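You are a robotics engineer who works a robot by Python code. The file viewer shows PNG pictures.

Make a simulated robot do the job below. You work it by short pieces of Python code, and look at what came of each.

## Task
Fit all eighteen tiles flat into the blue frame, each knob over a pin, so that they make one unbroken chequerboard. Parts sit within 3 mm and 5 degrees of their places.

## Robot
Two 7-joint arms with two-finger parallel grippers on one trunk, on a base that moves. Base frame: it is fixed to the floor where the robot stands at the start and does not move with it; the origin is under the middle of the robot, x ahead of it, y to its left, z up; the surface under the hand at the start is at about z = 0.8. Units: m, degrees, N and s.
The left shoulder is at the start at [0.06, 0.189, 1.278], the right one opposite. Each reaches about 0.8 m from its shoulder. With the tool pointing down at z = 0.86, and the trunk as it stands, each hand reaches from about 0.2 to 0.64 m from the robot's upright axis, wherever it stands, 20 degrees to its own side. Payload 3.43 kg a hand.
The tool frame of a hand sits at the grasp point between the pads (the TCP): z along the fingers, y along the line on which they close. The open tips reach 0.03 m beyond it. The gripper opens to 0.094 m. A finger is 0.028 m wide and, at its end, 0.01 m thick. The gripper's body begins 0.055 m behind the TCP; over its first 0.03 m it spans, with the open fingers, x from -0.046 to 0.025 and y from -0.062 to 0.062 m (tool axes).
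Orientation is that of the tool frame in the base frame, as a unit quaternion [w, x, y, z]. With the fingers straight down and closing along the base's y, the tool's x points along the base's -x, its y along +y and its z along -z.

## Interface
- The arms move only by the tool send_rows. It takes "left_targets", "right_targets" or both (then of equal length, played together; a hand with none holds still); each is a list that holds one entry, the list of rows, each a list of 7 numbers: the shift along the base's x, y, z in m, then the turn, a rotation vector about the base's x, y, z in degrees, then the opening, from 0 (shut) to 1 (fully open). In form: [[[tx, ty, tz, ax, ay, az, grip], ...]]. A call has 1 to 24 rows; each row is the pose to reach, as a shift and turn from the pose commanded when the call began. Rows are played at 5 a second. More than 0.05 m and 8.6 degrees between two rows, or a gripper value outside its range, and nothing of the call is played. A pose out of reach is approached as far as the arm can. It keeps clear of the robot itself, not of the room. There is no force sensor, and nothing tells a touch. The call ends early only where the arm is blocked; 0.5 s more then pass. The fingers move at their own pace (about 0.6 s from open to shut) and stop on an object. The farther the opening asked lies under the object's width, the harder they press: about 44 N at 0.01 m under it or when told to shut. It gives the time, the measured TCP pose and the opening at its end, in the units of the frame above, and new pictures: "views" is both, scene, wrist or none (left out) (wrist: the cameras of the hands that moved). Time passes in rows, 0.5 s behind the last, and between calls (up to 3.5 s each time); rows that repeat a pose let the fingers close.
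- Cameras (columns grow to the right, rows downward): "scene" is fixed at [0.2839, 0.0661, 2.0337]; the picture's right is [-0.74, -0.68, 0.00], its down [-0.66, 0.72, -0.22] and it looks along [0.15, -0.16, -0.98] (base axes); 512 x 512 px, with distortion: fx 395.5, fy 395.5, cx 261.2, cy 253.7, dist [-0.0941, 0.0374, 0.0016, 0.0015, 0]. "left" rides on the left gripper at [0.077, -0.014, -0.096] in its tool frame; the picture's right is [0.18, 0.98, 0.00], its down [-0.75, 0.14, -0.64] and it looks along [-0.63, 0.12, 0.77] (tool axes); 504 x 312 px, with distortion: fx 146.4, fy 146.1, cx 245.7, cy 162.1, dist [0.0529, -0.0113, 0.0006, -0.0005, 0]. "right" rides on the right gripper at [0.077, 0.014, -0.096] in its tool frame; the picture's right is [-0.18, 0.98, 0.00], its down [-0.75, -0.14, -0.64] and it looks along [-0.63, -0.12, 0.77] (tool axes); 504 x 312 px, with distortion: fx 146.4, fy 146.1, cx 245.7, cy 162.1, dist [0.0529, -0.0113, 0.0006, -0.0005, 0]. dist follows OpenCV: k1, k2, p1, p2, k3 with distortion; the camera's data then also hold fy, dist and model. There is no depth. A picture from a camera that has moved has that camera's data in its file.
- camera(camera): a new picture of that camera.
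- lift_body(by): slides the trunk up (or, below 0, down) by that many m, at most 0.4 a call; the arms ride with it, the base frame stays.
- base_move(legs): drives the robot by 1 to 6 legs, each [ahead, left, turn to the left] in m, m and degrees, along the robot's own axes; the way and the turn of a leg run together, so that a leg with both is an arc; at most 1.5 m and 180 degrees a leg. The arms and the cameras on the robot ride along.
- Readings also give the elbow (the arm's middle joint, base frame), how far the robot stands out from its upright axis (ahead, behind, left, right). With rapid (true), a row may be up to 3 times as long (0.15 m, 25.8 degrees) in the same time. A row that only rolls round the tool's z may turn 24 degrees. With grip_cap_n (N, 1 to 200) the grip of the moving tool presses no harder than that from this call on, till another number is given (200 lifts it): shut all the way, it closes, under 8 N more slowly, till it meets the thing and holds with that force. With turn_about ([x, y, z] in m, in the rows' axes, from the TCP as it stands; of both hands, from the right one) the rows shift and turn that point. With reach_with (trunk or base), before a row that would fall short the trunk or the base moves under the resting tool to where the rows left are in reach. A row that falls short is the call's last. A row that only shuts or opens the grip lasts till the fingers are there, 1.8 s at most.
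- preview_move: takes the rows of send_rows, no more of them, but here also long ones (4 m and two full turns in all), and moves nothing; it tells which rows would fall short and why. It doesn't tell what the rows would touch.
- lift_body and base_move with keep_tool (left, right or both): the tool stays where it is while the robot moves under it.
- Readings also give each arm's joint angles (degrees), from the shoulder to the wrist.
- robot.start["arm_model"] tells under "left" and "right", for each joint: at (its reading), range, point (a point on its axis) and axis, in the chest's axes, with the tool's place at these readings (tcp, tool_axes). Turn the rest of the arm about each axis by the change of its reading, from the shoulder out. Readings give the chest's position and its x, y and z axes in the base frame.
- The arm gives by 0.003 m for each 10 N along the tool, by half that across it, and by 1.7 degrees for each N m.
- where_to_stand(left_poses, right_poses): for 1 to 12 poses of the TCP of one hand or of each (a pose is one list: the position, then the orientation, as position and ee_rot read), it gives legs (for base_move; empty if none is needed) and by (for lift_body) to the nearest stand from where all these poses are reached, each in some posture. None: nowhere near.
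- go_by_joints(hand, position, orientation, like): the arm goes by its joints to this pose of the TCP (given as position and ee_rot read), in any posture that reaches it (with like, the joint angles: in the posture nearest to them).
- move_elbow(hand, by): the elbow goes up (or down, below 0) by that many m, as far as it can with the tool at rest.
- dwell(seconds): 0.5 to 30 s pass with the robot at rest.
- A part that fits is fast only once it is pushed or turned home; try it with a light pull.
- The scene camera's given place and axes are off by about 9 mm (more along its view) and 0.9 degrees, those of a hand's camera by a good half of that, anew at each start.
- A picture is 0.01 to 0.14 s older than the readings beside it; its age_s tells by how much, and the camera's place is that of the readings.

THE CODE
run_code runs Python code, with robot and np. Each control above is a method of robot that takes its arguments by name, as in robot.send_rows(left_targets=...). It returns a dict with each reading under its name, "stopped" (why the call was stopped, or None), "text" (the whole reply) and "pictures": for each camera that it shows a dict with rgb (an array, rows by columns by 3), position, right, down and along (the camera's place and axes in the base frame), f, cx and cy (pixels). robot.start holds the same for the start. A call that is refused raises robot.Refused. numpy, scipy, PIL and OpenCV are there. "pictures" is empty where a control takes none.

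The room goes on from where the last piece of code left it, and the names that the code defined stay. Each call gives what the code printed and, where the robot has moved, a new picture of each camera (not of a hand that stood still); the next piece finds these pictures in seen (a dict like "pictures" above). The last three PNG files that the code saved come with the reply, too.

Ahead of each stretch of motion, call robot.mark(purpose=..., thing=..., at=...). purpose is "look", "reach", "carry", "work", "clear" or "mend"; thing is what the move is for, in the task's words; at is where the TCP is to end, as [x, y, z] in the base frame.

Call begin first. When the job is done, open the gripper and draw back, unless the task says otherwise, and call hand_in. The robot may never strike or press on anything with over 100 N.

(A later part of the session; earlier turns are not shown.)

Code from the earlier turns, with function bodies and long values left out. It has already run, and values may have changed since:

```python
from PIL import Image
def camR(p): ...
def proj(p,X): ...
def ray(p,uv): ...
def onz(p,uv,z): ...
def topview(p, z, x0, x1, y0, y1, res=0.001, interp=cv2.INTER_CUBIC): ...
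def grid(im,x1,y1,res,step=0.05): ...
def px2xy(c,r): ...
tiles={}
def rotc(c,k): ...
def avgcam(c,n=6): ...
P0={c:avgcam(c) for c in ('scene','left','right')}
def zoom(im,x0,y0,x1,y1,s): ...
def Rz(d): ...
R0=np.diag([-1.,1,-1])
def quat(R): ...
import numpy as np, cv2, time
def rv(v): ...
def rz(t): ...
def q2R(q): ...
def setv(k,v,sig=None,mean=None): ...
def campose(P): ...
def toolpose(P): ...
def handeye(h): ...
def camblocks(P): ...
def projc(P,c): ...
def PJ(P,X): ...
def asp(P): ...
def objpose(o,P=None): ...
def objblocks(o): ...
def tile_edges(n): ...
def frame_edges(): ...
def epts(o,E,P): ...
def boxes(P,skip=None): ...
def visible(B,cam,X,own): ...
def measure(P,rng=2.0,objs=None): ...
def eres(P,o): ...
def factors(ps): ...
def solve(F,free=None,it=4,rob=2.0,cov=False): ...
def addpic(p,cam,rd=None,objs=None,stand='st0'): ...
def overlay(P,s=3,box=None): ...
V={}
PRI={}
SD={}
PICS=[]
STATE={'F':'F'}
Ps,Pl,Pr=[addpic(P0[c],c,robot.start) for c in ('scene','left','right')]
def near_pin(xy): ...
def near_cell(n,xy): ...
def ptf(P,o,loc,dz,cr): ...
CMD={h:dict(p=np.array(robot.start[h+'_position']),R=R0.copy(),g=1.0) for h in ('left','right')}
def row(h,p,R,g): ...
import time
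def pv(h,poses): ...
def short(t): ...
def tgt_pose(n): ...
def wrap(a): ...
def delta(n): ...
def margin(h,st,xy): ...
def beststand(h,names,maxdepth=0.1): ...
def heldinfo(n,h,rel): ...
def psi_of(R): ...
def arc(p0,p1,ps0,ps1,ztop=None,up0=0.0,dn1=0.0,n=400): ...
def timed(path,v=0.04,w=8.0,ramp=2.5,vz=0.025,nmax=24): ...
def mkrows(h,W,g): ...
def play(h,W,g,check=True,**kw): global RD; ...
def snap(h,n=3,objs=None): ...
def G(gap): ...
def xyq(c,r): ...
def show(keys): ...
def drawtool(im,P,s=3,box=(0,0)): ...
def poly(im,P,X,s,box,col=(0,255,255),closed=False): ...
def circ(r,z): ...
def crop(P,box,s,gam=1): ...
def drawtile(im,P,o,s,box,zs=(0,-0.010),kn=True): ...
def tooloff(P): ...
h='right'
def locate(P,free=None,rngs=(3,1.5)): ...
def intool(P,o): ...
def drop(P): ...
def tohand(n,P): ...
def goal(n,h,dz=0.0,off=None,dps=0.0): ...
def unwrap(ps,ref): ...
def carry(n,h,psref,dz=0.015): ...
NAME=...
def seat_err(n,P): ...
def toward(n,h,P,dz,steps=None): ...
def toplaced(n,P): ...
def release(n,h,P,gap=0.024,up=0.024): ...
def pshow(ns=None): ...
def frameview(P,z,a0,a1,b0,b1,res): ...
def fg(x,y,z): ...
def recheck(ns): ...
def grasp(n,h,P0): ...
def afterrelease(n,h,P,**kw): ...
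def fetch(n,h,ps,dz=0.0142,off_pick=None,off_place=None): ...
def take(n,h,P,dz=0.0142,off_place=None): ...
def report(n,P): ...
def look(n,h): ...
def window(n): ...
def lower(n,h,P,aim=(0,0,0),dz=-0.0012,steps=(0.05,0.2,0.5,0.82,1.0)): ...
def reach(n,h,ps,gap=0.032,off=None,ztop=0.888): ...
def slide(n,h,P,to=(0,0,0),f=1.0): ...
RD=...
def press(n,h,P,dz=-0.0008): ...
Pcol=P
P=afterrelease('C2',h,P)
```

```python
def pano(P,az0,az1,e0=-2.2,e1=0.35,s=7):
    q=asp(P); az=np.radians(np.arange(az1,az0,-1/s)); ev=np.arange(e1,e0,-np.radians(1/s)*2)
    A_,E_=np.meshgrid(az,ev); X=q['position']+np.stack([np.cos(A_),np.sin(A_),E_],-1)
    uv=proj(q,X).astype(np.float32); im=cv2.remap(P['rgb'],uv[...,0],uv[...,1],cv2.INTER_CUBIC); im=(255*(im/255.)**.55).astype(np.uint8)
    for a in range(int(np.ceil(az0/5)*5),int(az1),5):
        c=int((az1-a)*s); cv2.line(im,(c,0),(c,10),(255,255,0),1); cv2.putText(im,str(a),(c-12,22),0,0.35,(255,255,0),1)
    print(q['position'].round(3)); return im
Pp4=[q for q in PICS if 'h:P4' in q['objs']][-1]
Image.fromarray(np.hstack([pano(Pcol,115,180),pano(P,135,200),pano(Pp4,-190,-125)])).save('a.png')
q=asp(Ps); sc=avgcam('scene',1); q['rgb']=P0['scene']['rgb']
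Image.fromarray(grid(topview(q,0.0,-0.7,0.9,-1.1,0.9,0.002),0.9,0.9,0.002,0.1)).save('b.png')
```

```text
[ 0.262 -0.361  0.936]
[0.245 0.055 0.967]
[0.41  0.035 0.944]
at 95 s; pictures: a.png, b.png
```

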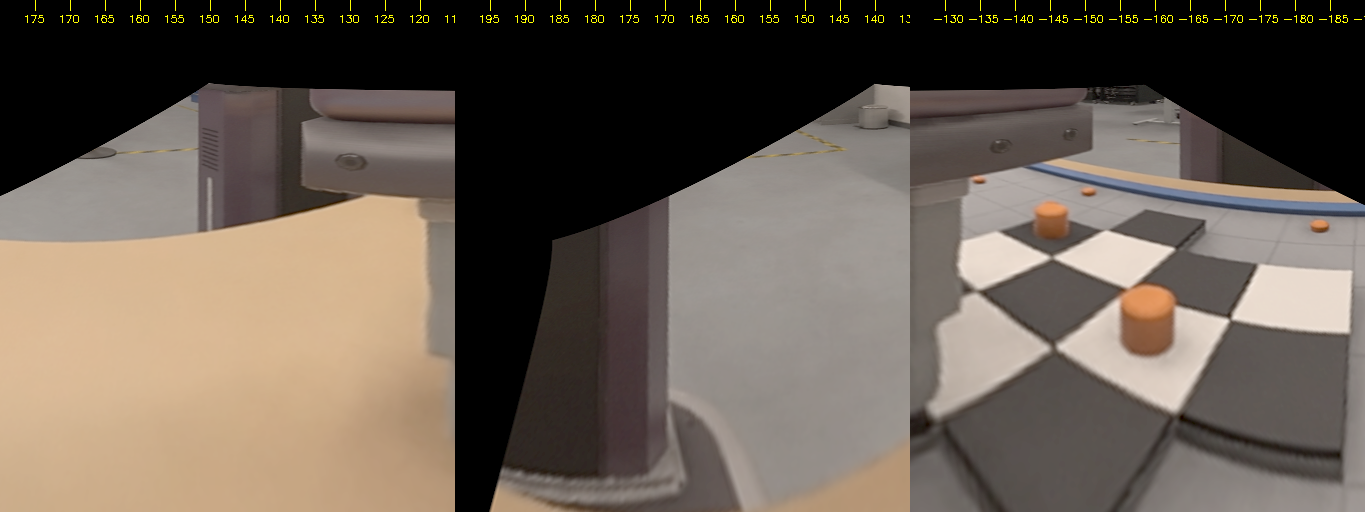

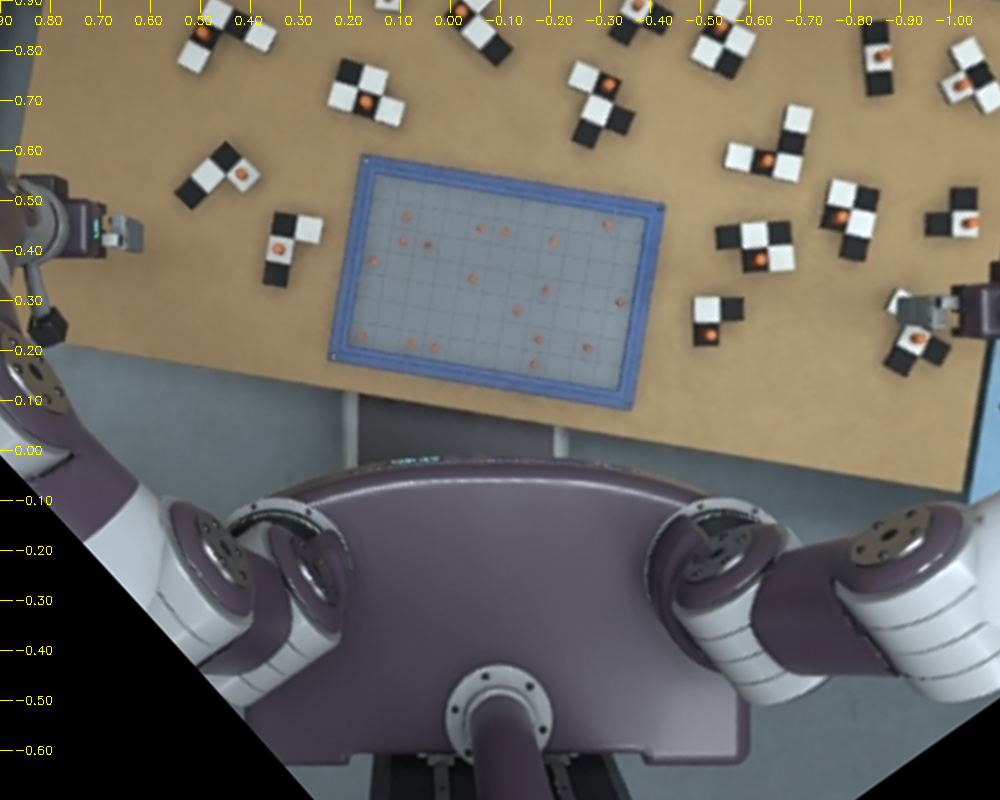

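```python
RF,pF=objpose('F'); ea=RF[:2,0]; eb=RF[:2,1]
q=asp(Ps)
Image.fromarray(np.hstack([zoom(q['rgb'],0,300,110,440,6),zoom(q['rgb'],372,0,512,140,6)])).save('a.png')
for nm,uv,z in (('table far L',(41,316),.8),('far R',(330,106),.8),('near R',(446,235),.8),('near L',(177,450),.8),('poster',(383,88),.82),('poster',(419,125),.82)):
    X=onz(q,np.array(uv,float),z); print(nm,X.round(3),'depth',(X[:2]@ea).round(3))
for n in tiles:
    if STATE[n][0]=='t':
        h_='left' if n in('S','V1','T1','L1','P1','L2','L3') else 'right'; th=np.degrees(V['t:'+n][2])
        print(n,'depth',(V['t:'+n][:2]@ea).round(3),round(th),round(delta(n)),' '.join('%d:%.2f'%(ps,heldinfo(n,h_,ps-th)) for ps in range(-150,151,30)))
```

```text
table far L [0.839 0.487 0.8  ] depth 0.748
far R [ 0.645 -0.694  0.8  ] depth 0.75
near R [ 0.056 -0.595  0.8  ] depth 0.153
near L [0.245 0.469 0.8  ] depth 0.164
poster [ 0.549 -0.87   0.82 ] depth 0.685
poster [ 0.366 -0.841  0.82 ] depth 0.499
S depth 0.698 9 161 -150:0.22 -120:0.17 -90:0.15 -60:0.13 -30:0.08 0:0.06 30:0.06 60:0.07 90:0.10 120:0.16 150:0.22
V1 depth 0.554 -27 18 -150:0.07 -120:0.10 -90:0.24 -60:0.09 -30:0.07 0:0.06 30:0.06 60:0.05 90:0.08 120:0.08 150:0.08
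T1 depth 0.635 -5 -94 -150:0.07 -120:0.08 -90:0.09 -60:0.13 -30:0.61 0:3.28 30:0.18 60:0.22 90:0.11 120:0.08 150:0.07
L1 depth 0.628 -44 34 -150:0.84 -120:1.06 -90:0.18 -60:0.22 -30:0.16 0:0.08 30:0.07 60:0.07 90:0.06 120:0.07 150:0.08
P1 depth 0.504 -17 -83 -150:0.09 -120:0.11 -90:0.13 -60:0.08 -30:0.08 0:0.09 30:0.13 60:0.10 90:0.07 120:0.07 150:0.06
L2 depth 0.395 45 126 -150:0.07 -120:0.07 -90:0.07 -60:0.09 -30:0.12 0:0.12 30:0.26 60:1.29 90:0.30 120:0.89 150:0.10
L3 depth 0.314 -10 -90 -150:0.10 -120:0.09 -90:0.10 -60:0.28 -30:0.19 0:0.10 30:0.09 60:0.07 90:0.08 120:0.14 150:0.15
T2 depth 0.672 -28 -161 -150:0.21 -120:0.08 -90:0.09 -60:0.19 -30:0.16 0:0.12 30:0.13 60:0.07 90:0.07 120:0.11 150:0.11
P2 depth 0.662 -27 18 -150:0.17 -120:0.09 -90:0.08 -60:0.10 -30:0.12 0:0.09 30:0.09 60:0.06 90:0.06 120:0.07 150:0.07
I depth 0.66 4 76 -150:0.39 -120:0.24 -90:0.09 -60:0.09 -30:0.19 0:0.36 30:0.39 60:0.24 90:0.09 120:0.09 150:0.19
T3 depth 0.64 28 52 -150:0.08 -120:0.14 -90:0.18 -60:0.29 -30:0.29 0:0.32 30:0.18 60:0.09 90:0.07 120:0.06 150:0.06
at 95 s; pictures: a.png
```

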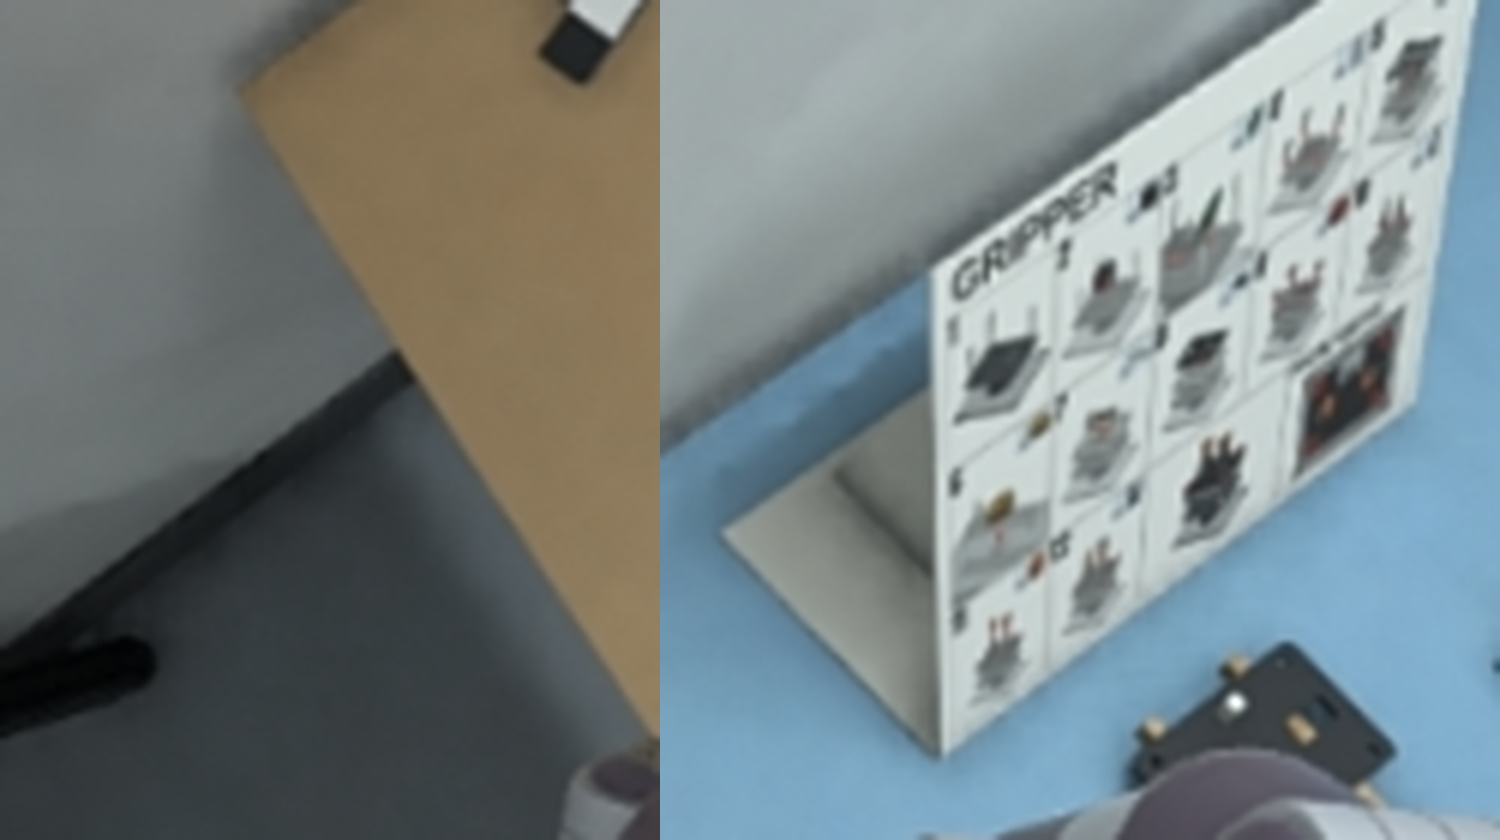

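```python
for uv in ((410/6,300+385/6),(150/6,300+575/6)):
    X=onz(q,np.array(uv)-.5,0.0); print('skirting foot',X.round(3),(X[:2]@ea).round(3))
for uv in ((395/6,300+352/6),(60/6,300+600/6)):
    print('skirting top',[(z,(onz(q,np.array(uv)-.5,z)[:2]@ea).round(3)) for z in (0.06,0.08,0.1)])
# outline of the left hand at the start, seen by the scene camera, in planes of constant tool y=0
Rt,pt=toolpose(Pl)
xs,zs=np.meshgrid(np.arange(-.12,.14,.0004),np.arange(-.32,.05,.0004)); X=np.stack([xs,np.zeros_like(xs),zs],-1)@Rt.T+pt
uv=proj(q,X).astype(np.float32); a=cv2.remap(P0['scene']['rgb'],uv[...,0],uv[...,1],cv2.INTER_CUBIC)
Rt,pt=toolpose(Pr); X=np.stack([xs,np.zeros_like(xs),zs],-1)@Rt.T+pt
uv=proj(q,X).astype(np.float32); b=cv2.remap(P0['scene']['rgb'],uv[...,0],uv[...,1],cv2.INTER_CUBIC)
for im in (a,b):
    for x in (-.06,-.046,0,.046,.06): c=int((x+.12)/.0004); cv2.line(im,(c,0),(c,im.shape[0]),(255,255,0),1)
Image.fromarray(np.hstack([a,b])).save('a.png')
```

```text
skirting foot [0.911 0.821 0.   ] 0.763
skirting foot [0.96  1.083 0.   ] 0.769
skirting top [(0.06, np.float64(0.779)), (0.08, np.float64(0.774)), (0.1, np.float64(0.769))]
skirting top [(0.06, np.float64(0.783)), (0.08, np.float64(0.778)), (0.1, np.float64(0.773))]
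at 95 s; pictures: a.png
```

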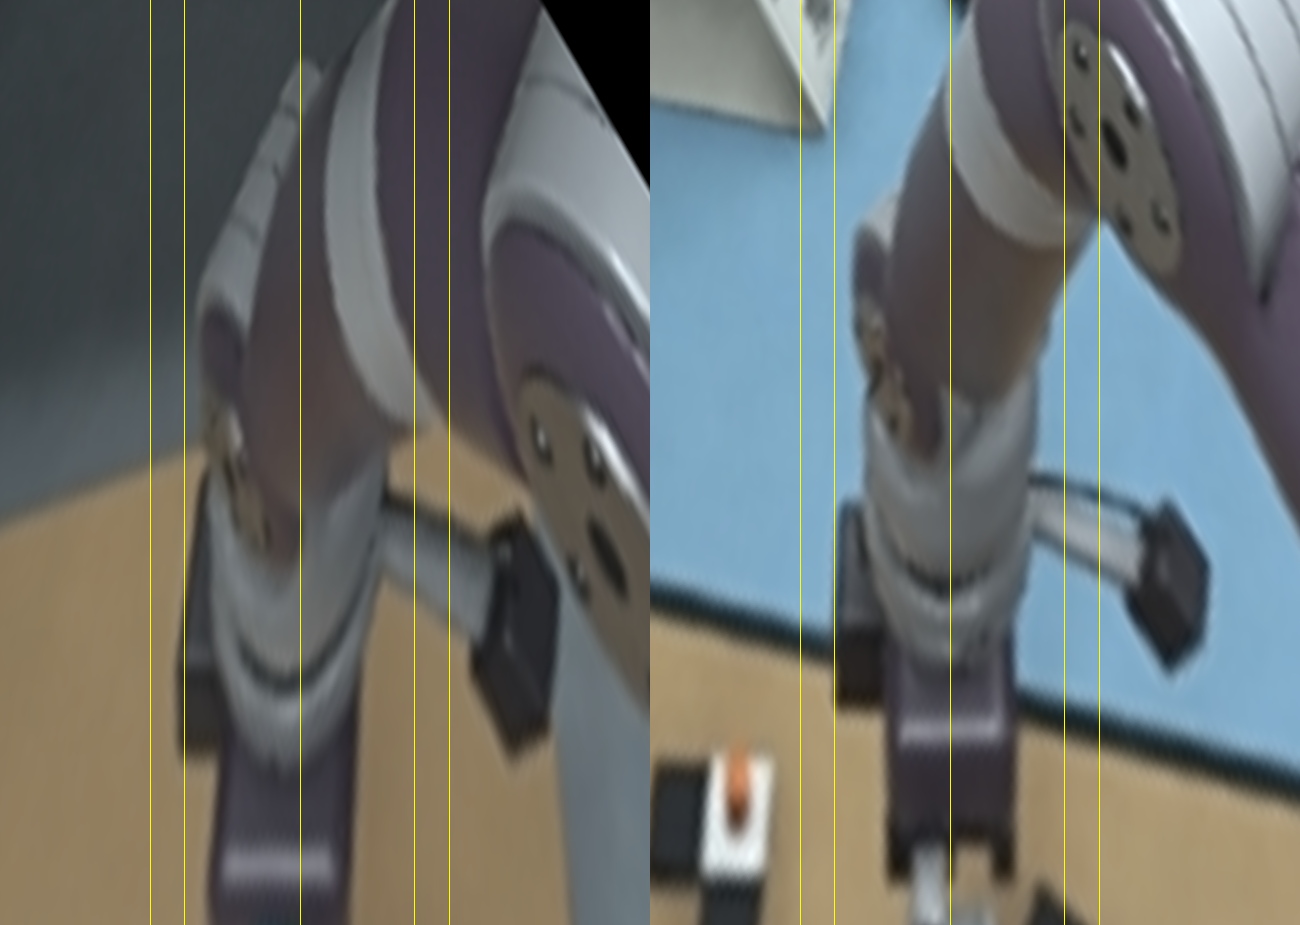

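```python
for Q in PICS[-40:]:
    pass
stC=np.array([0.04,-0.26,25.])
def arcleg(cur,new):
    d=Rz(-cur[2])[:2,:2]@(np.array(new[:2])-cur[:2]); t=np.radians(new[2]-cur[2])
    M=np.array([[np.sin(t),-(1-np.cos(t))],[1-np.cos(t),np.sin(t)]])/t
    return [*map(float,np.linalg.solve(M,d)),float(new[2]-cur[2])]
# preview the far picks and places as seen from that stand
def rel(st,p): return np.r_[Rz(-st[2])[:2,:2]@(np.array(p[:2])-st[:2]),p[2]]
def pvseq(h,st,seq):
    rows=[]; 
    for p,ps in seq: rows.append([*map(float,rel(st,p)-CMD[h]['p']),0.,0.,float(ps-st[2]-CMD[h]['psi']),1.])
    return short(robot.preview_move(**{h+'_targets':[rows]})['text'])
PS={'T3':45,'I':-86,'P2':0,'T2':80}
for n,ps in PS.items():
    a=np.r_[V['t:'+n][:2],.845]; b=np.r_[tgt_pose(n)[0][:2],.853]; d=delta(n); up=[0,0,.06]
    print(n,pvseq('right',stC,[(np.array([.45,-.35,.91]),30),(a+up,ps),(a,ps),(a+up,ps),((a+b)/2+up,ps+d/2),(b+up,ps+d),(b,ps+d)]))
print(arcleg(np.zeros(3),stC))
```

```text
T3 ok
I ok
P2 ok
T2 ok
[-0.01735984319651093, -0.26458846996645285, 25.0]
at 95 s; pictures: scene
```

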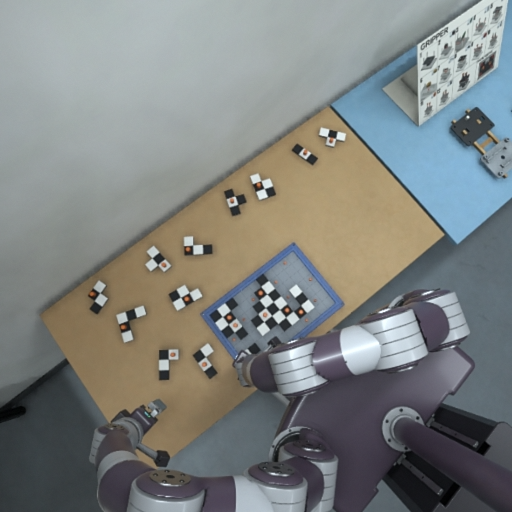

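```python
h='right'; pT=np.r_[V['t:T3'][:2],0.92]
robot.mark(purpose='reach',thing='T-shaped tile at the far right, by its knob',at=[float(x) for x in pT])
W=timed(arc(CMD[h]['p'],rel(stC,pT)+[-0.01,0.01,0],CMD[h]['psi'],45-25,ztop=0.92,up0=0.005),v=0.045,w=8.2,vz=0.022)
play(h,W,np.linspace(CMD[h]['g'],G(0.032),len(W)+1)[1:])
before=RD
RD=robot.base_move(legs=[arcleg(np.zeros(3),stC)]); print(RD['text'])
```

```text
t=100.6 19 rows; read-cmd mm [-1.8 -0.6  1.7] deg [ 0.02 -0.11  0.04] gap 0.0317
time: 102.9
left_position: [0.2003, 0.2433, 1.0776]
left_ee_rot: [-0.001, -0.21, 0.978, 0.001]
left_finger_gap: 0.0941
left_joint angles: [34.5, 23.3, 24.2, 105.5, -0.1, 27.1, -34.4]
left_elbow: [0.1213, 0.1112, 1.5076]
right_position: [0.5309, -0.5831, 0.9207]
right_ee_rot: [0.002, -0.377, 0.926, 0.001]
right_finger_gap: 0.0317
right_joint angles: [50.7, 53.5, 23.3, 86.5, 0.6, 16.6, -71.4]
right_elbow: [0.4331, -0.5323, 1.3774]
trunk travel left (down, up): [-0.852, 0.138]
robot x, y, heading: [0.0365, -0.2579, 23.9]
stands out: [0.41, 0.237, 0.452, 0.554]
chest position: [0.04, -0.2592, 1.2802]
chest axes: [[0.9118, 0.4106, -0.0013], [-0.4106, 0.9118, 0.0015], [0.0018, -0.0008, 1.0]]
at 103 s; pictures: scene, right, left
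```

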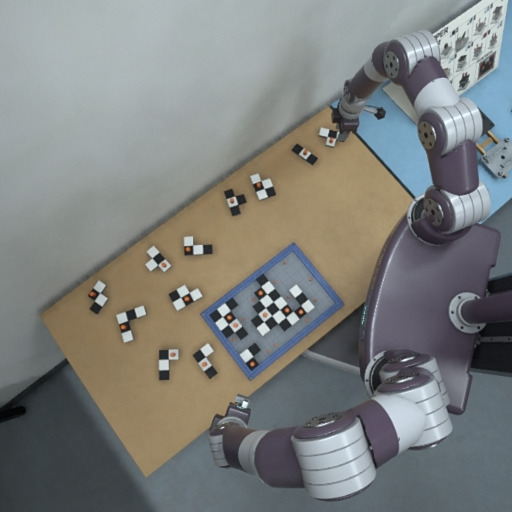

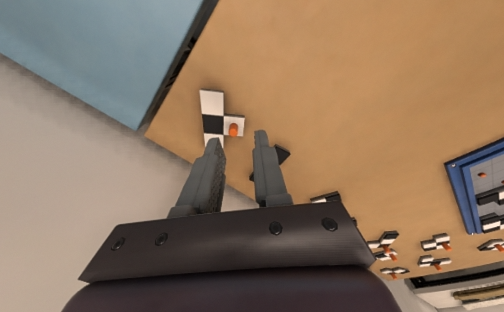

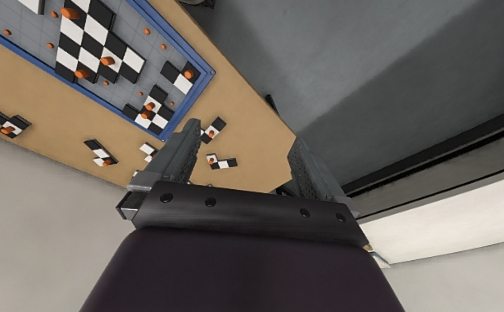

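```python
setv('st1',np.zeros(3),[.002,.002,.003]); STAND='st1'
hd=np.degrees(np.arctan2(RD['chest axes'][0][1],RD['chest axes'][0][0])); stN=np.array([0.0365-0.0007,-0.2579+0.0008,hd]); print(stN)
def ride(h,old,new,bias=(0,0,0)):
    c=CMD[h]; p=rel(old,c['p']+bias); c['p']=np.r_[Rz(new[2])[:2,:2]@p[:2]+new[:2],p[2]]; c['psi']+=new[2]-old[2]; c['R']=Rz(c['psi'])@R0
ride('right',np.zeros(3),stN,(-.0022,-.0005,0)); ride('left',np.zeros(3),stN); STN=stN
Pr2=snap('right',4); Pl2=snap('left',4); Ps2=snap('scene',4)
pl=[o for o in STATE.values() if o[0]=='p']
for Q in (Pr2,Pl2): print(locate(Q,['st1'],(3,1.5)),tooloff(Q))
# calibration set: older pictures without the placed tiles, plus the three new ones
def calibset(new):
    out=[]
    for Q in PICS:
        if any(Q is x for x in new): out.append(Q); continue
        Q['obs']={o:v for o,v in Q['obs'].items() if o[0]!='p'}
        if sum(len(v) for o,v in Q['obs'].items() if o[0]!='h')>=25: out.append(Q)
    return out
measure(Ps2,1.5)
CS=calibset([Pr2,Pl2,Ps2]); print(len(CS))
for o in list(PRI):
    if o[:2]=='h:': PRI[o]=(np.r_[0,0,V[o][2],V[o][3],-0.0003,V[o][5]],np.array([.005,.005,.05,.002,.001,.002]))
t0=time.time(); print(solve(factors(CS),it=3),time.time()-t0)
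for Q in (Pr2,Pl2,Ps2): measure(Q,1.5)
print(solve(factors(CS),it=2))
show(['he_right','he_left','sc','st1','gap','zt','zf','thick','wall','F']); pshow()
for Q in (Pr2,Pl2): print(tooloff(Q))
print([ (o,(V[o][3:]*1e3).round(2)) for o in V if o[:2]=='h:' and '#' not in o])
Image.fromarray(overlay(Pl2,5,(0,0,260,190))).save('a.png')
```

```text
[ 0.0358 -0.2571 24.2429]
((27, 0.82), {'F': 6, 't:I': 1, 't:T3': 18, 'p:P3': 2}) (array([ 0.0016, -0.0005,  0.0006]), array([ 0.2518, -0.0545,  0.2188]))
((187, 0.42), {'F': 41, 't:L1': 14, 't:P1': 6, 't:L2': 18, 't:L3': 10, 't:T2': 7, 'p:F1': 15, 'p:V2': 4, 'p:P3': 18, 'p:C1': 8, 'p:P4': 18, 'p:C2': 12, 'p:F2': 16}) (array([ 0.0021, -0.0021,  0.001 ]), array([-0.0503,  0.0983, -0.0085]))
44
(4689, 0.32) 8.428523778915405
(4690, 0.32)
he_right [-0.0071 -0.0007  0.0024 -0.0003  0.0061  0.0066] [0.0004 0.0005 0.0005 0.0001 0.0001 0.0007]
he_left [ 0.013   0.003   0.0049  0.0045 -0.0031 -0.005 ] [0.0015 0.0015 0.0015 0.0007 0.0006 0.0009]
sc [ 0.0079 -0.0063  0.0034  0.0054  0.0019  0.0023] [0.0009 0.0009 0.0005 0.0013 0.0008 0.0009]
st1 [-0.0001 -0.0004 -0.    ] [0.0006 0.0007 0.001 ]
gap [0.0004 0.0004] [0.     0.0003]
zt [0.8105] [0.0007]
zf [0.8077] [0.0007]
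thick [0.0109] [0.0002]
wall [ 0.0006  0.0053  0.0217 -0.0011] [0.0001 0.0002 0.0001 0.0001]
F [ 0.2045 -0.1619 -0.1653] [0.0001 0.0001 0.0005]
  F1 a,b mm [ 0.13 -0.11] deg 0.24;  V2 a,b mm [0.16 0.16] deg 0.05;  P3 a,b mm [-0.02  0.53] deg -0.21;  C1 a,b mm [0.78 0.14] deg 0.2;  P4 a,b mm [0.7  0.51] deg -0.1;  C2 a,b mm [-0.5  -0.62] deg 0.07;  F2 a,b mm [0.17 0.25] deg -0.03;
(array([ 0.0016, -0.0012,  0.0005]), array([ 0.2375, -0.0507,  0.2182]))
(array([ 0.002 , -0.0024,  0.0014]), array([-0.0427,  0.109 ,  0.0262]))
[('h:F2', array([  0.9 ,  -0.97, -34.14])), ('h:F1', array([ -0.64,  -0.92, -32.71])), ('h:P4', array([  0.49,  -0.93, -35.39])), ('h:P3', array([  0.37,  -0.89, -33.5 ])), ('h:C1', array([ -1.69,  -0.97, -32.09])), ('h:V2', array([  0.14,  -0.9 , -34.98])), ('h:C2', array([ -0.16,  -0.64, -34.19]))]
at 103 s; pictures: a.png
```

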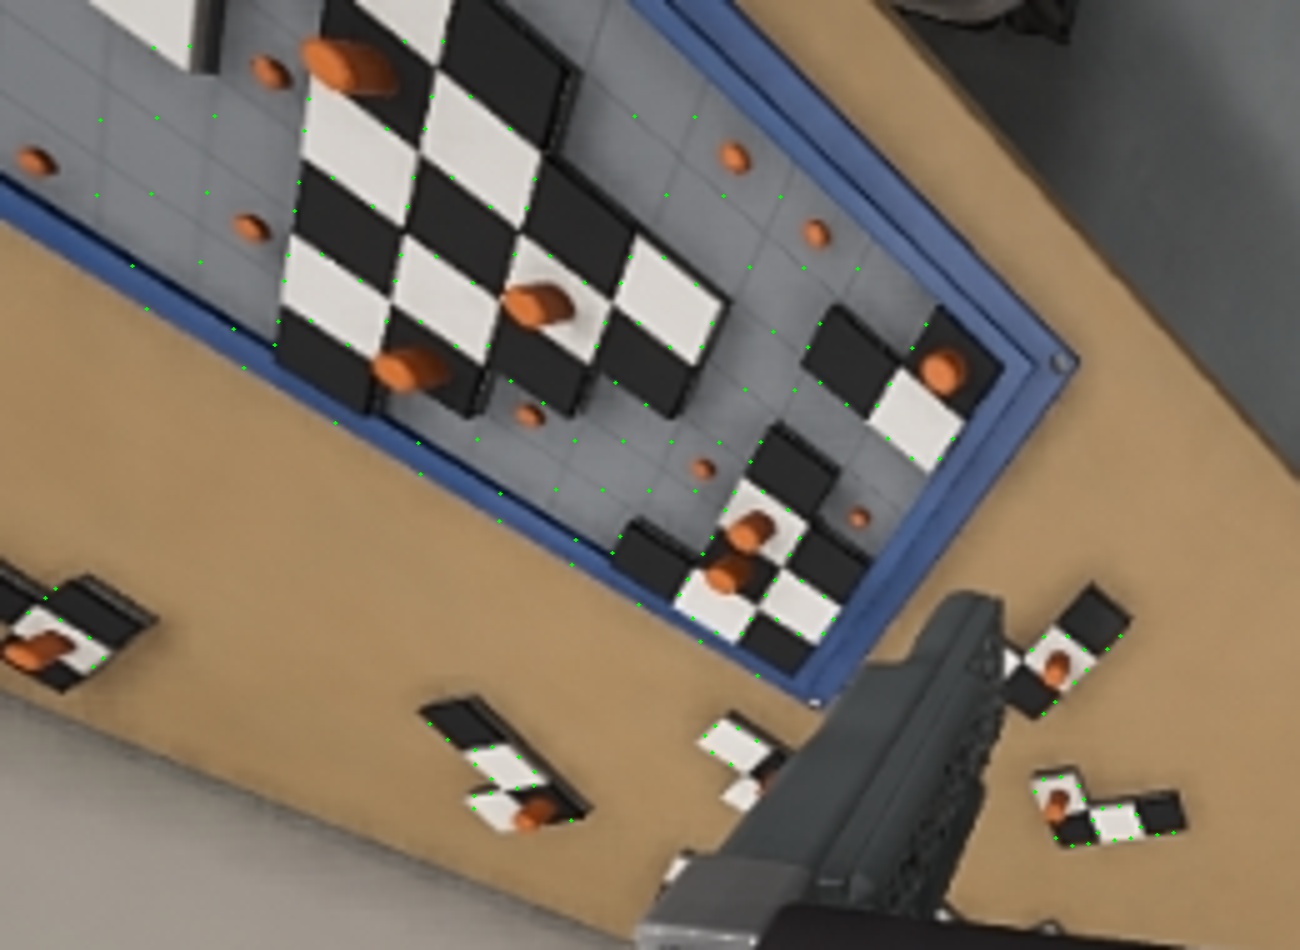

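```python
for o in pl: PRI[o]=(V[o].copy()*[0,0,1,1,1,0],np.array([.0005,.0005,.005,.0003,.0003,.00003]))
def window(n,free_room=1.15):
    from scipy.optimize import minimize
    own={}
    for m,t in tiles.items():
        for a,b in rotc(t['cells'],t['k']): own[(t['pin'][0]+a,t['pin'][1]+b)]=m
    A_=[];b_=[];who=[]; pin=np.array(tiles[n]['pin'])
    for c,m in own.items():
        if m!=n: continue
        for d in ((1,0),(-1,0),(0,1),(0,-1)):
            q=own.get((c[0]+d[0],c[1]+d[1])); d=np.array(d)
            if q==n: continue
            for s in (-.5,.5):
                x=np.array(c)+d*.5+s*np.array([-d[1],d[0]]); r=(x-pin)*30; J=[d[0],d[1],(r[0]*d[1]-r[1]*d[0])*np.pi/180]
                if q is None: room=1.0
                elif STATE[q][0]=='p':
                    v=V[STATE[q]]; rq=(x-tiles[q]['pin'])*30; room=0.8+d@v[3:5]*1e3+(rq[0]*d[1]-rq[1]*d[0])*v[2]
                else: room=free_room
                A_.append(J); b_.append(room); who.append((q or 'rim',tuple(int(v) for v in d)))
    A_=np.array(A_); b_=np.array(b_); x=minimize(lambda x:np.log(np.exp(-(b_-A_@x)/0.12).sum()),np.zeros(3)).x
    rm=b_-A_@x; D={}
    for w,r in zip(who,rm):
        if w[0]=='rim' or STATE[w[0]][0]=='p': D[w]=min(D.get(w,9),round(float(r),2))
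    print(n,'aim',x.round(2),'room',D); return x
def lower(n,h,P,aim=(0,0,0),dz=-0.0014,steps=(0.05,0.2,0.5,0.82,1.0),gain=0.72):
    e,w=seat_err(n,P); c=CMD[h]; RF,_=objpose('F'); d=RF@np.array([aim[0]*1e-3,aim[1]*1e-3,dz])-e; d[:2]*=gain
    W=np.array([[c['p'][0]+d[0],c['p'][1]+d[1],c['p'][2]+d[2]*f,c['psi']+gain*(aim[2]-w[2])] for f in steps])
    play(h,W,0.0); return look(n,h)
def carry(n,h,psref,dz=0.015):
    aim=window(n); RF,_=objpose('F')
    p1,ps=goal(n,h,dz); p1=p1+RF@[aim[0]*1e-3,aim[1]*1e-3,0]; ps=unwrap(ps,psref)+aim[2]-YOFF[h]
    W=timed(arc(CMD[h]['p'],p1,CMD[h]['psi'],ps,ztop=0.912,up0=0.015,dn1=0.018),v=0.042,w=8.2,vz=0.022)
    robot.mark(purpose='carry',thing=NAME[n]+' tile, to its pin in the blue frame',at=[float(x) for x in goal(n,h)[0]])
    return play(h,W,0.0)
YOFF={'right':0.2,'left':0.0}
P=fetch('T3',h,45,off_pick=np.array([.0008,-.0008,.0002]),off_place=[.0003,.0002,.0003]); aim=window('T3'); pshow()
```

```text
scene check {'T3': (19, 0.42)}
t=104.6 7 rows; read-cmd mm [ 1.8 -1.   1.1] deg [ 0.17  0.19 -0.08] gap 0.0317
T3 fit (12, 0.44) own 11 0.3 orange True knob in tool mm [ -0.4  -0.1 -34.9] cmd err [ 1.2 -0.5  1.1]
t=105.9 1 rows; read-cmd mm [ 2.4 -0.4  2.5] deg [ 0.09 -0.21 -0.08] gap 0.0116
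T3 held (16, 0.61) 13 [ -0.67  -0.66 -34.9 ] [  0.    -0.3  -16.89]
T3 aim [0.35 0.4  0.13] room {('F2', (-1, 0)): 0.93, ('P4', (0, -1)): 0.63, ('rim', (1, 0)): 0.55, ('P3', (0, 1)): 0.65, ('P4', (-1, 0)): 0.46}
t=111.2 21 rows; read-cmd mm [ 2.5 -0.2  3.3] deg [ 0.09 -0.08  0.19] gap 0.0115
T3 own 12 0.57 F 21 | off seat a,b,z mm [ 0.8   0.08 17.45] deg [0.47 0.09 0.3 ] | in hand [ -0.71  -0.6  -34.72] [ -0.04  -0.43 -16.83] | cmd err [ 0.7 -0.2  3.4] 0.31
T3 aim [0.33 0.37 0.13] room {('F2', (-1, 0)): 1.05, ('P4', (0, -1)): 0.65, ('rim', (1, 0)): 0.57, ('P3', (0, 1)): 0.68, ('P4', (-1, 0)): 0.47}
  F1 a,b mm [ 0.05 -0.15] deg 0.19;  V2 a,b mm [0.16 0.03] deg -0.01;  P3 a,b mm [-0.02  0.53] deg -0.21;  C1 a,b mm [0.78 0.14] deg 0.2;  P4 a,b mm [0.65 0.45] deg -0.15;  C2 a,b mm [-0.5  -0.62] deg 0.07;  F2 a,b mm [0.07 0.27] deg 0.08;
at 111 s; pictures: scene, right
```

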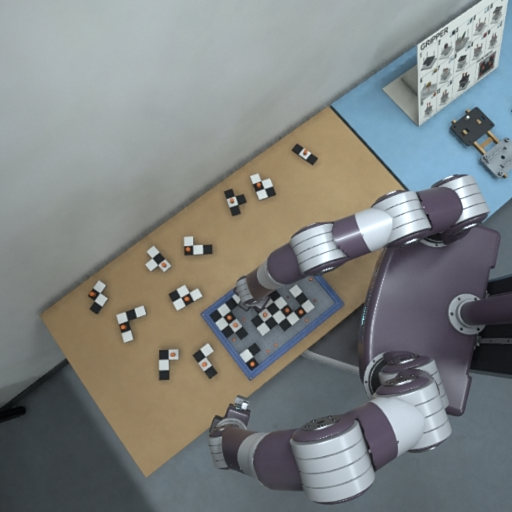

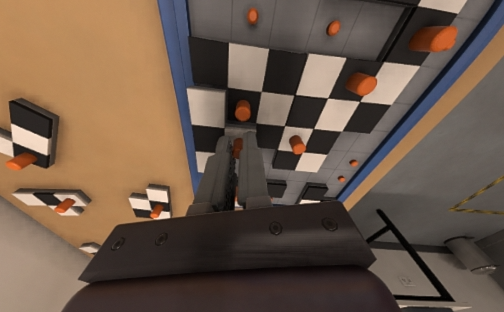

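```python
P=lower('T3',h,P,(0.45,0.37,0.1),dz=0.0085,steps=(0.2,0.65,1.0)); pshow(['P4','F2'])
```

```text
t=112.3 3 rows; read-cmd mm [2.5 0.4 5.1] deg [-0.09  0.08  0.33] gap 0.0116
T3 own 12 0.57 F 16 | off seat a,b,z mm [ 0.17 -0.27 10.96] deg [0.22 0.15 0.32] | in hand [ -0.7   -0.66 -34.7 ] [ -0.04  -0.4  -16.77] | cmd err [ 0.3 -0.6  5.8] 0.41
  P4 a,b mm [0.66 0.72] deg -0.22;  F2 a,b mm [0.08 0.33] deg 0.02;
at 112 s; pictures: scene, right
```

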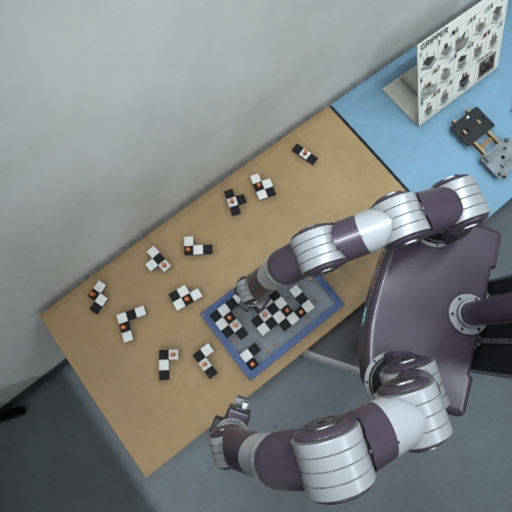

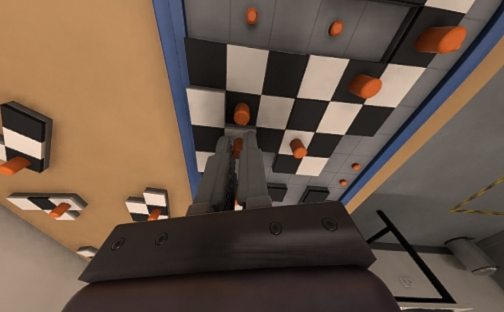

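```python
def seq(n,h,steps,purpose='work'):
    """steps: (da,db,dz in mm, dpsi) from the present command, in the frame's axes"""
    c=CMD[h]; RF,_=objpose('F'); W=np.array([np.r_[c['p']+RF@(np.array(s[:3])*1e-3),c['psi']+s[3]] for s in steps])
    robot.mark(purpose=purpose,thing=NAME[n]+' tile, eased into its gap',at=[float(x) for x in W[-1,:3]])
    play(h,W,0.0); return look(n,h)
P=seq('T3',h,[(0.15,0.4,1.8,-0.1),(0.3,0.9,1.6,-0.2),(0.3,0.8,0.0,-0.2)]); pshow(['P4','F2'])
```

```text
t=113.1 3 rows; read-cmd mm [ 2.1 -0.2  5. ] deg [-0.09  0.08  0.53] gap 0.0116
T3 own 12 0.63 F 16 | off seat a,b,z mm [ 0.3  -0.11 10.89] deg [0.24 0.14 0.31] | in hand [ -0.7   -0.67 -34.7 ] [ -0.04  -0.39 -16.76] | cmd err [-0.  -1.2  5.7] 0.59
  P4 a,b mm [0.67 0.75] deg -0.24;  F2 a,b mm [0.1  0.35] deg 0.05;
at 113 s; pictures: scene
```

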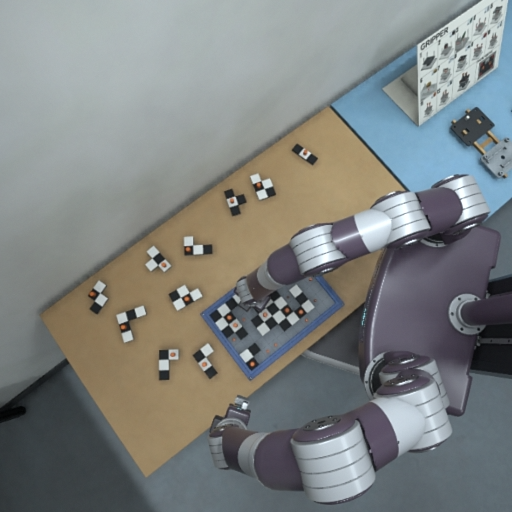

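```python
P=seq('T3',h,[(0,0,2.5,0),(0,0,4.2,0)]); pshow(['P4','F2'])
bx=(150,20,340,210); Image.fromarray(overlay(P,5,bx)).save('b.png')
```

```text
t=114.0 2 rows; read-cmd mm [ 2.4 -1.6  2. ] deg [-0.09  0.08  0.05] gap 0.0116
T3 own 12 0.9 F 17 | off seat a,b,z mm [ 0.49 -1.11 10.89] deg [ 0.23  0.18 -0.12] | in hand [ -0.75  -0.66 -34.72] [ -0.04  -0.38 -16.72] | cmd err [ 0.1 -2.1  1.6] 0.12
  P4 a,b mm [0.65 0.57] deg -0.31;  F2 a,b mm [0.08 0.33] deg 0.03;
at 114 s; pictures: scene, b.png
```

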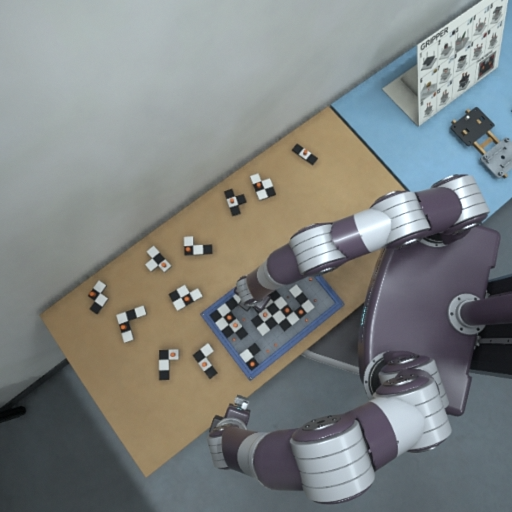

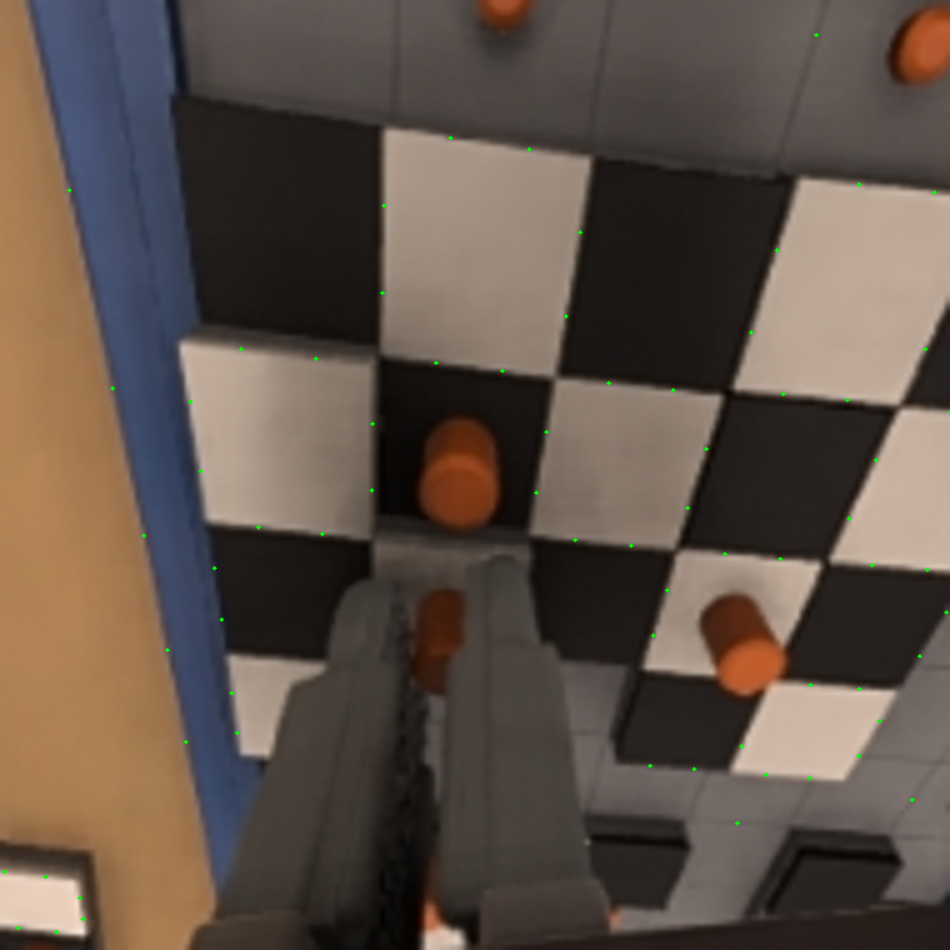

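```python
P=seq('T3',h,[(0,0.6,-0.3,0.1),(0,1.2,-0.7,0.15),(0,1.6,-1.2,0.2),(0,1.7,-2.2,0.2),(0,1.4,-3.8,0.2)]); pshow(['P4','F2'])
```

```text
t=115.5 5 rows; read-cmd mm [ 0.8 -0.8  2.1] deg [-0.09  0.08 -0.15] gap 0.0116
T3 own 11 0.97 F 15 | off seat a,b,z mm [-0.37  0.95  8.41] deg [ 0.25  0.16 -0.13] | in hand [ -0.72  -0.68 -34.7 ] [ -0.05  -0.38 -16.75] | cmd err [-0.7 -1.4  2.9] -0.06
  P4 a,b mm [0.39 0.52] deg -0.3;  F2 a,b mm [0.09 0.29] deg 0.02;
at 115 s; pictures: scene
```

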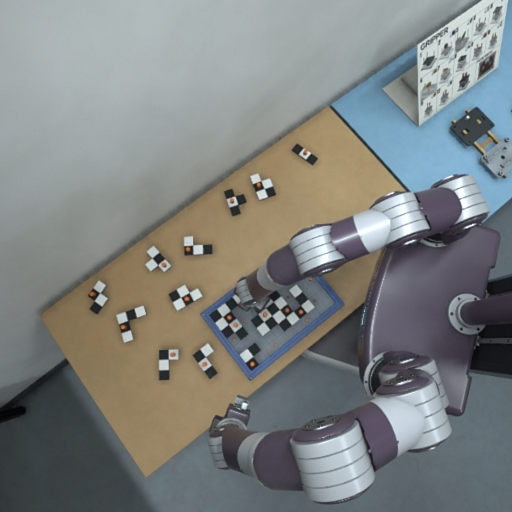

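```python
P=lower('T3',h,P,(0.0,0.3,0.0),dz=-0.0012,steps=(0.25,0.6,0.88,1.0),gain=0.8); pshow(['P4','F2'])
```

```text
t=116.7 4 rows; read-cmd mm [ 0.8 -1.7  4.7] deg [ 0.25 -0.07  0.07] gap 0.0116
T3 own 9 0.93 F 14 | off seat a,b,z mm [-0.2   0.5   0.42] deg [0.61 0.08 0.4 ] | in hand [ -0.58  -0.72 -34.64] [ -0.08  -0.35 -16.64] | cmd err [-0.9 -1.7  4.4] 0.26
  P4 a,b mm [0.31 0.19] deg -0.03;  F2 a,b mm [0.06 0.32] deg 0.01;
at 117 s; pictures: scene, right
```

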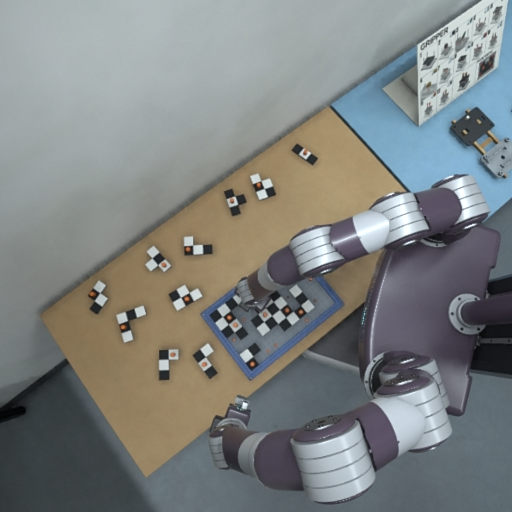

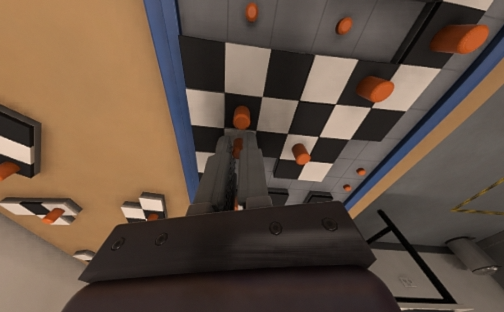

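```python
def refresh():
    for o in STATE.values():
        if o[0]=='p': PRI[o]=(V[o].copy()*[0,0,1,1,1,0],np.array([.0005,.0005,.005,.0004,.0004,.00003]))
afterrelease('T3',h,P); refresh()
if delta('I')>0: tiles['I']['k']=(tiles['I']['k']+2)%4
print(delta('I'))
P=fetch('I',h,92,off_pick=np.array([.001,-.0004,.001]),off_place=[.0003,-.0003,.0012],dz=0.0135); aim=window('I'); pshow()
```

```text
t=118.1 4 rows; read-cmd mm [ 1.8 -1.2  1.8] deg [ 0.25 -0.07  0.14] gap 0.0235
released (127, 0.43) 9
  F1 a,b mm [ 0.06 -0.04] deg 0.18;  T3 a,b mm [-0.14  0.54] deg 0.61;  V2 a,b mm [0.16 0.14] deg 0.06;  P3 a,b mm [-0.02  0.53] deg -0.21;  C1 a,b mm [0.7  0.14] deg 0.21;  P4 a,b mm [0.28 0.17] deg -0.04;  C2 a,b mm [-0.5  -0.62] deg 0.07;  F2 a,b mm [0.08 0.35] deg -0.02;
-104.06709432875749
scene check {'I': (12, 0.16)}
t=122.9 18 rows; read-cmd mm [ 1.9 -3.5  1.2] deg [0.16 0.33 0.11] gap 0.0319
I fit (4, 0.24) own 4 0.16 orange True knob in tool mm [  1.9  -1.  -35.8] cmd err [ 0.2 -2.4  2.8]
t=124.4 1 rows; read-cmd mm [ 1.4 -3.6  1.2] deg [0.16 0.16 0.11] gap 0.0116
I held (10, 0.22) 10 [  2.65  -0.92 -34.46] [ -0.31   0.19 -88.08]
I aim [-0.02 -0.    0.03] room {('V2', (1, 0)): 0.96, ('rim', (-1, 0)): 0.96}
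t=129.6 20 rows; read-cmd mm [ 2.2 -0.4 -0.2] deg [-0.11  0.01  0.2 ] gap 0.0116
I own 3 0.15 F 22 | off seat a,b,z mm [ 1.14 -0.7  13.58] deg [-0.33  0.19  0.08] | in hand [  2.63  -0.92 -34.4 ] [ -0.29   0.18 -88.1 ] | cmd err [ 1.4 -1.2  1.2] 0.27
I aim [ 0.01 -0.    0.02] room {('V2', (1, 0)): 0.99, ('rim', (-1, 0)): 0.99}
  F1 a,b mm [ 0.1  -0.03] deg 0.13;  T3 a,b mm [-0.14  0.54] deg 0.61;  V2 a,b mm [0.22 0.1 ] deg 0.04;  P3 a,b mm [-0.02  0.53] deg -0.21;  C1 a,b mm [0.81 0.09] deg 0.23;  P4 a,b mm [0.28 0.17] deg -0.04;  C2 a,b mm [-0.48 -0.56] deg 0.07;  F2 a,b mm [0.11 0.19] deg -0.0;
at 130 s; pictures: scene, right
```

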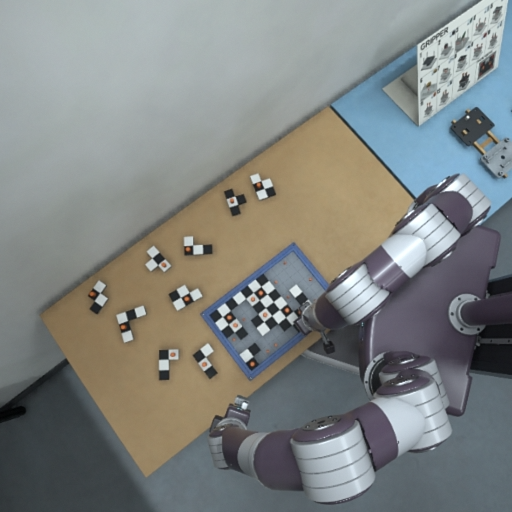

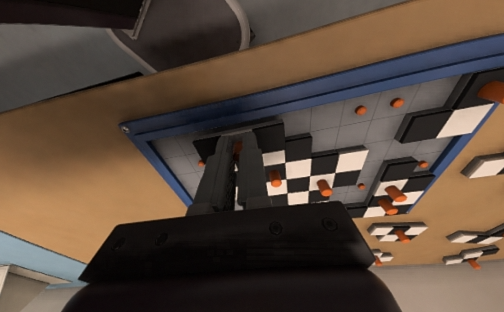

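```python
Pg=[q for q in PICS if 'h:I' in q['objs']][0]
bx=(180,100,300,175)
a=drawtile(crop(Pg,bx,6,.6),Pg,'h:I',6,bx,zs=(0,-0.011)); b=drawtile(crop(P,bx,6,.5),P,'h:I',6,bx,zs=(0,-0.011))
Image.fromarray(np.hstack([a,b])).save('b.png'); print(SD['h:I'])
```

```text
[0.0085 0.0097 0.0065 0.0002 0.0001 0.0003]
at 130 s; pictures: b.png
```

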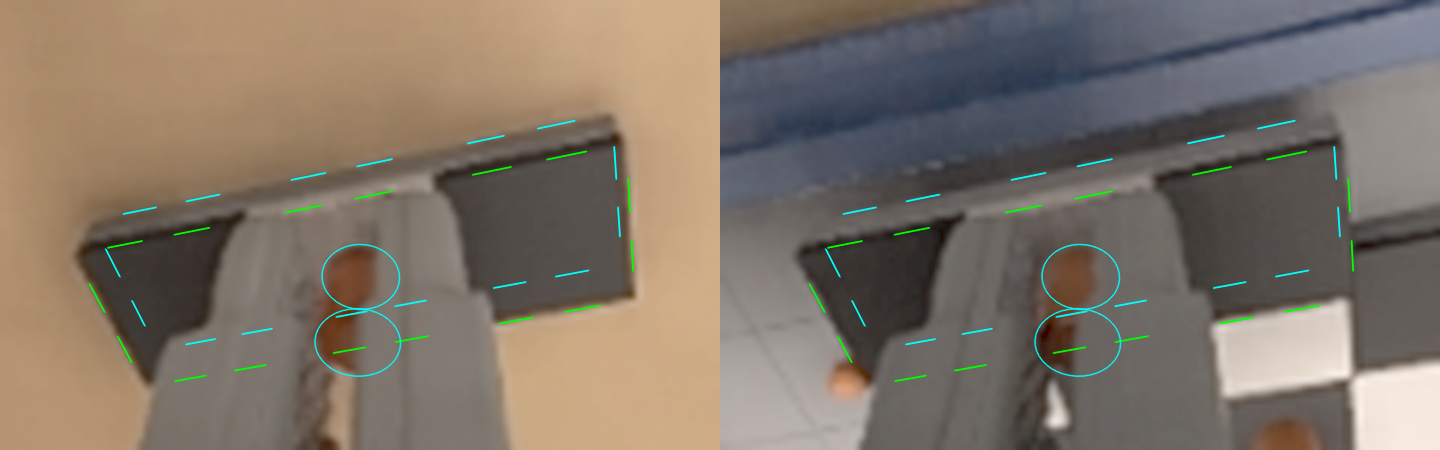

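```python
def insert(n,h,P,aim,gain=0.8,bias=(0,0,0)):
    P=lower(n,h,P,np.array(aim)+bias,dz=0.0085,steps=(0.15,0.6,1.0),gain=gain); e,w=seat_err(n,P)
    if e[2]>0.0102: print('NOT ENTERED'); return P,False
    P=lower(n,h,P,aim,dz=-0.0012,steps=(0.25,0.6,0.88,1.0),gain=0.7); e,w=seat_err(n,P)
    if e[2]>0.0008: print('NOT SEATED'); return P,False
    return P,True
P,ok=insert('I',h,P,(0,0,0),gain=0.85,bias=(-0.2,0,0)); pshow(['V2'])
```

```text
t=130.5 3 rows; read-cmd mm [ 0.4 -1.9  1.1] deg [-0.23  0.02  0.26] gap 0.0116
I own 3 0.13 F 22 | off seat a,b,z mm [ 0.18 -0.71  8.81] deg [-0.41  0.2   0.07] | in hand [  2.64  -0.92 -34.39] [ -0.28   0.18 -88.1 ] | cmd err [ 1.4 -1.7  1.5] 0.33
t=131.7 4 rows; read-cmd mm [ 1.1 -1.   2.7] deg [-0.11  0.01  0.31] gap 0.0116
I own 3 0.2 F 22 | off seat a,b,z mm [-0.26  0.6  -0.02] deg [-0.35  0.15  0.05] | in hand [  2.63  -0.91 -34.39] [ -0.29   0.18 -88.09] | cmd err [ 1.2 -0.9  2.7] 0.36
  V2 a,b mm [0.13 0.14] deg 0.06;
at 132 s; pictures: scene, right
```

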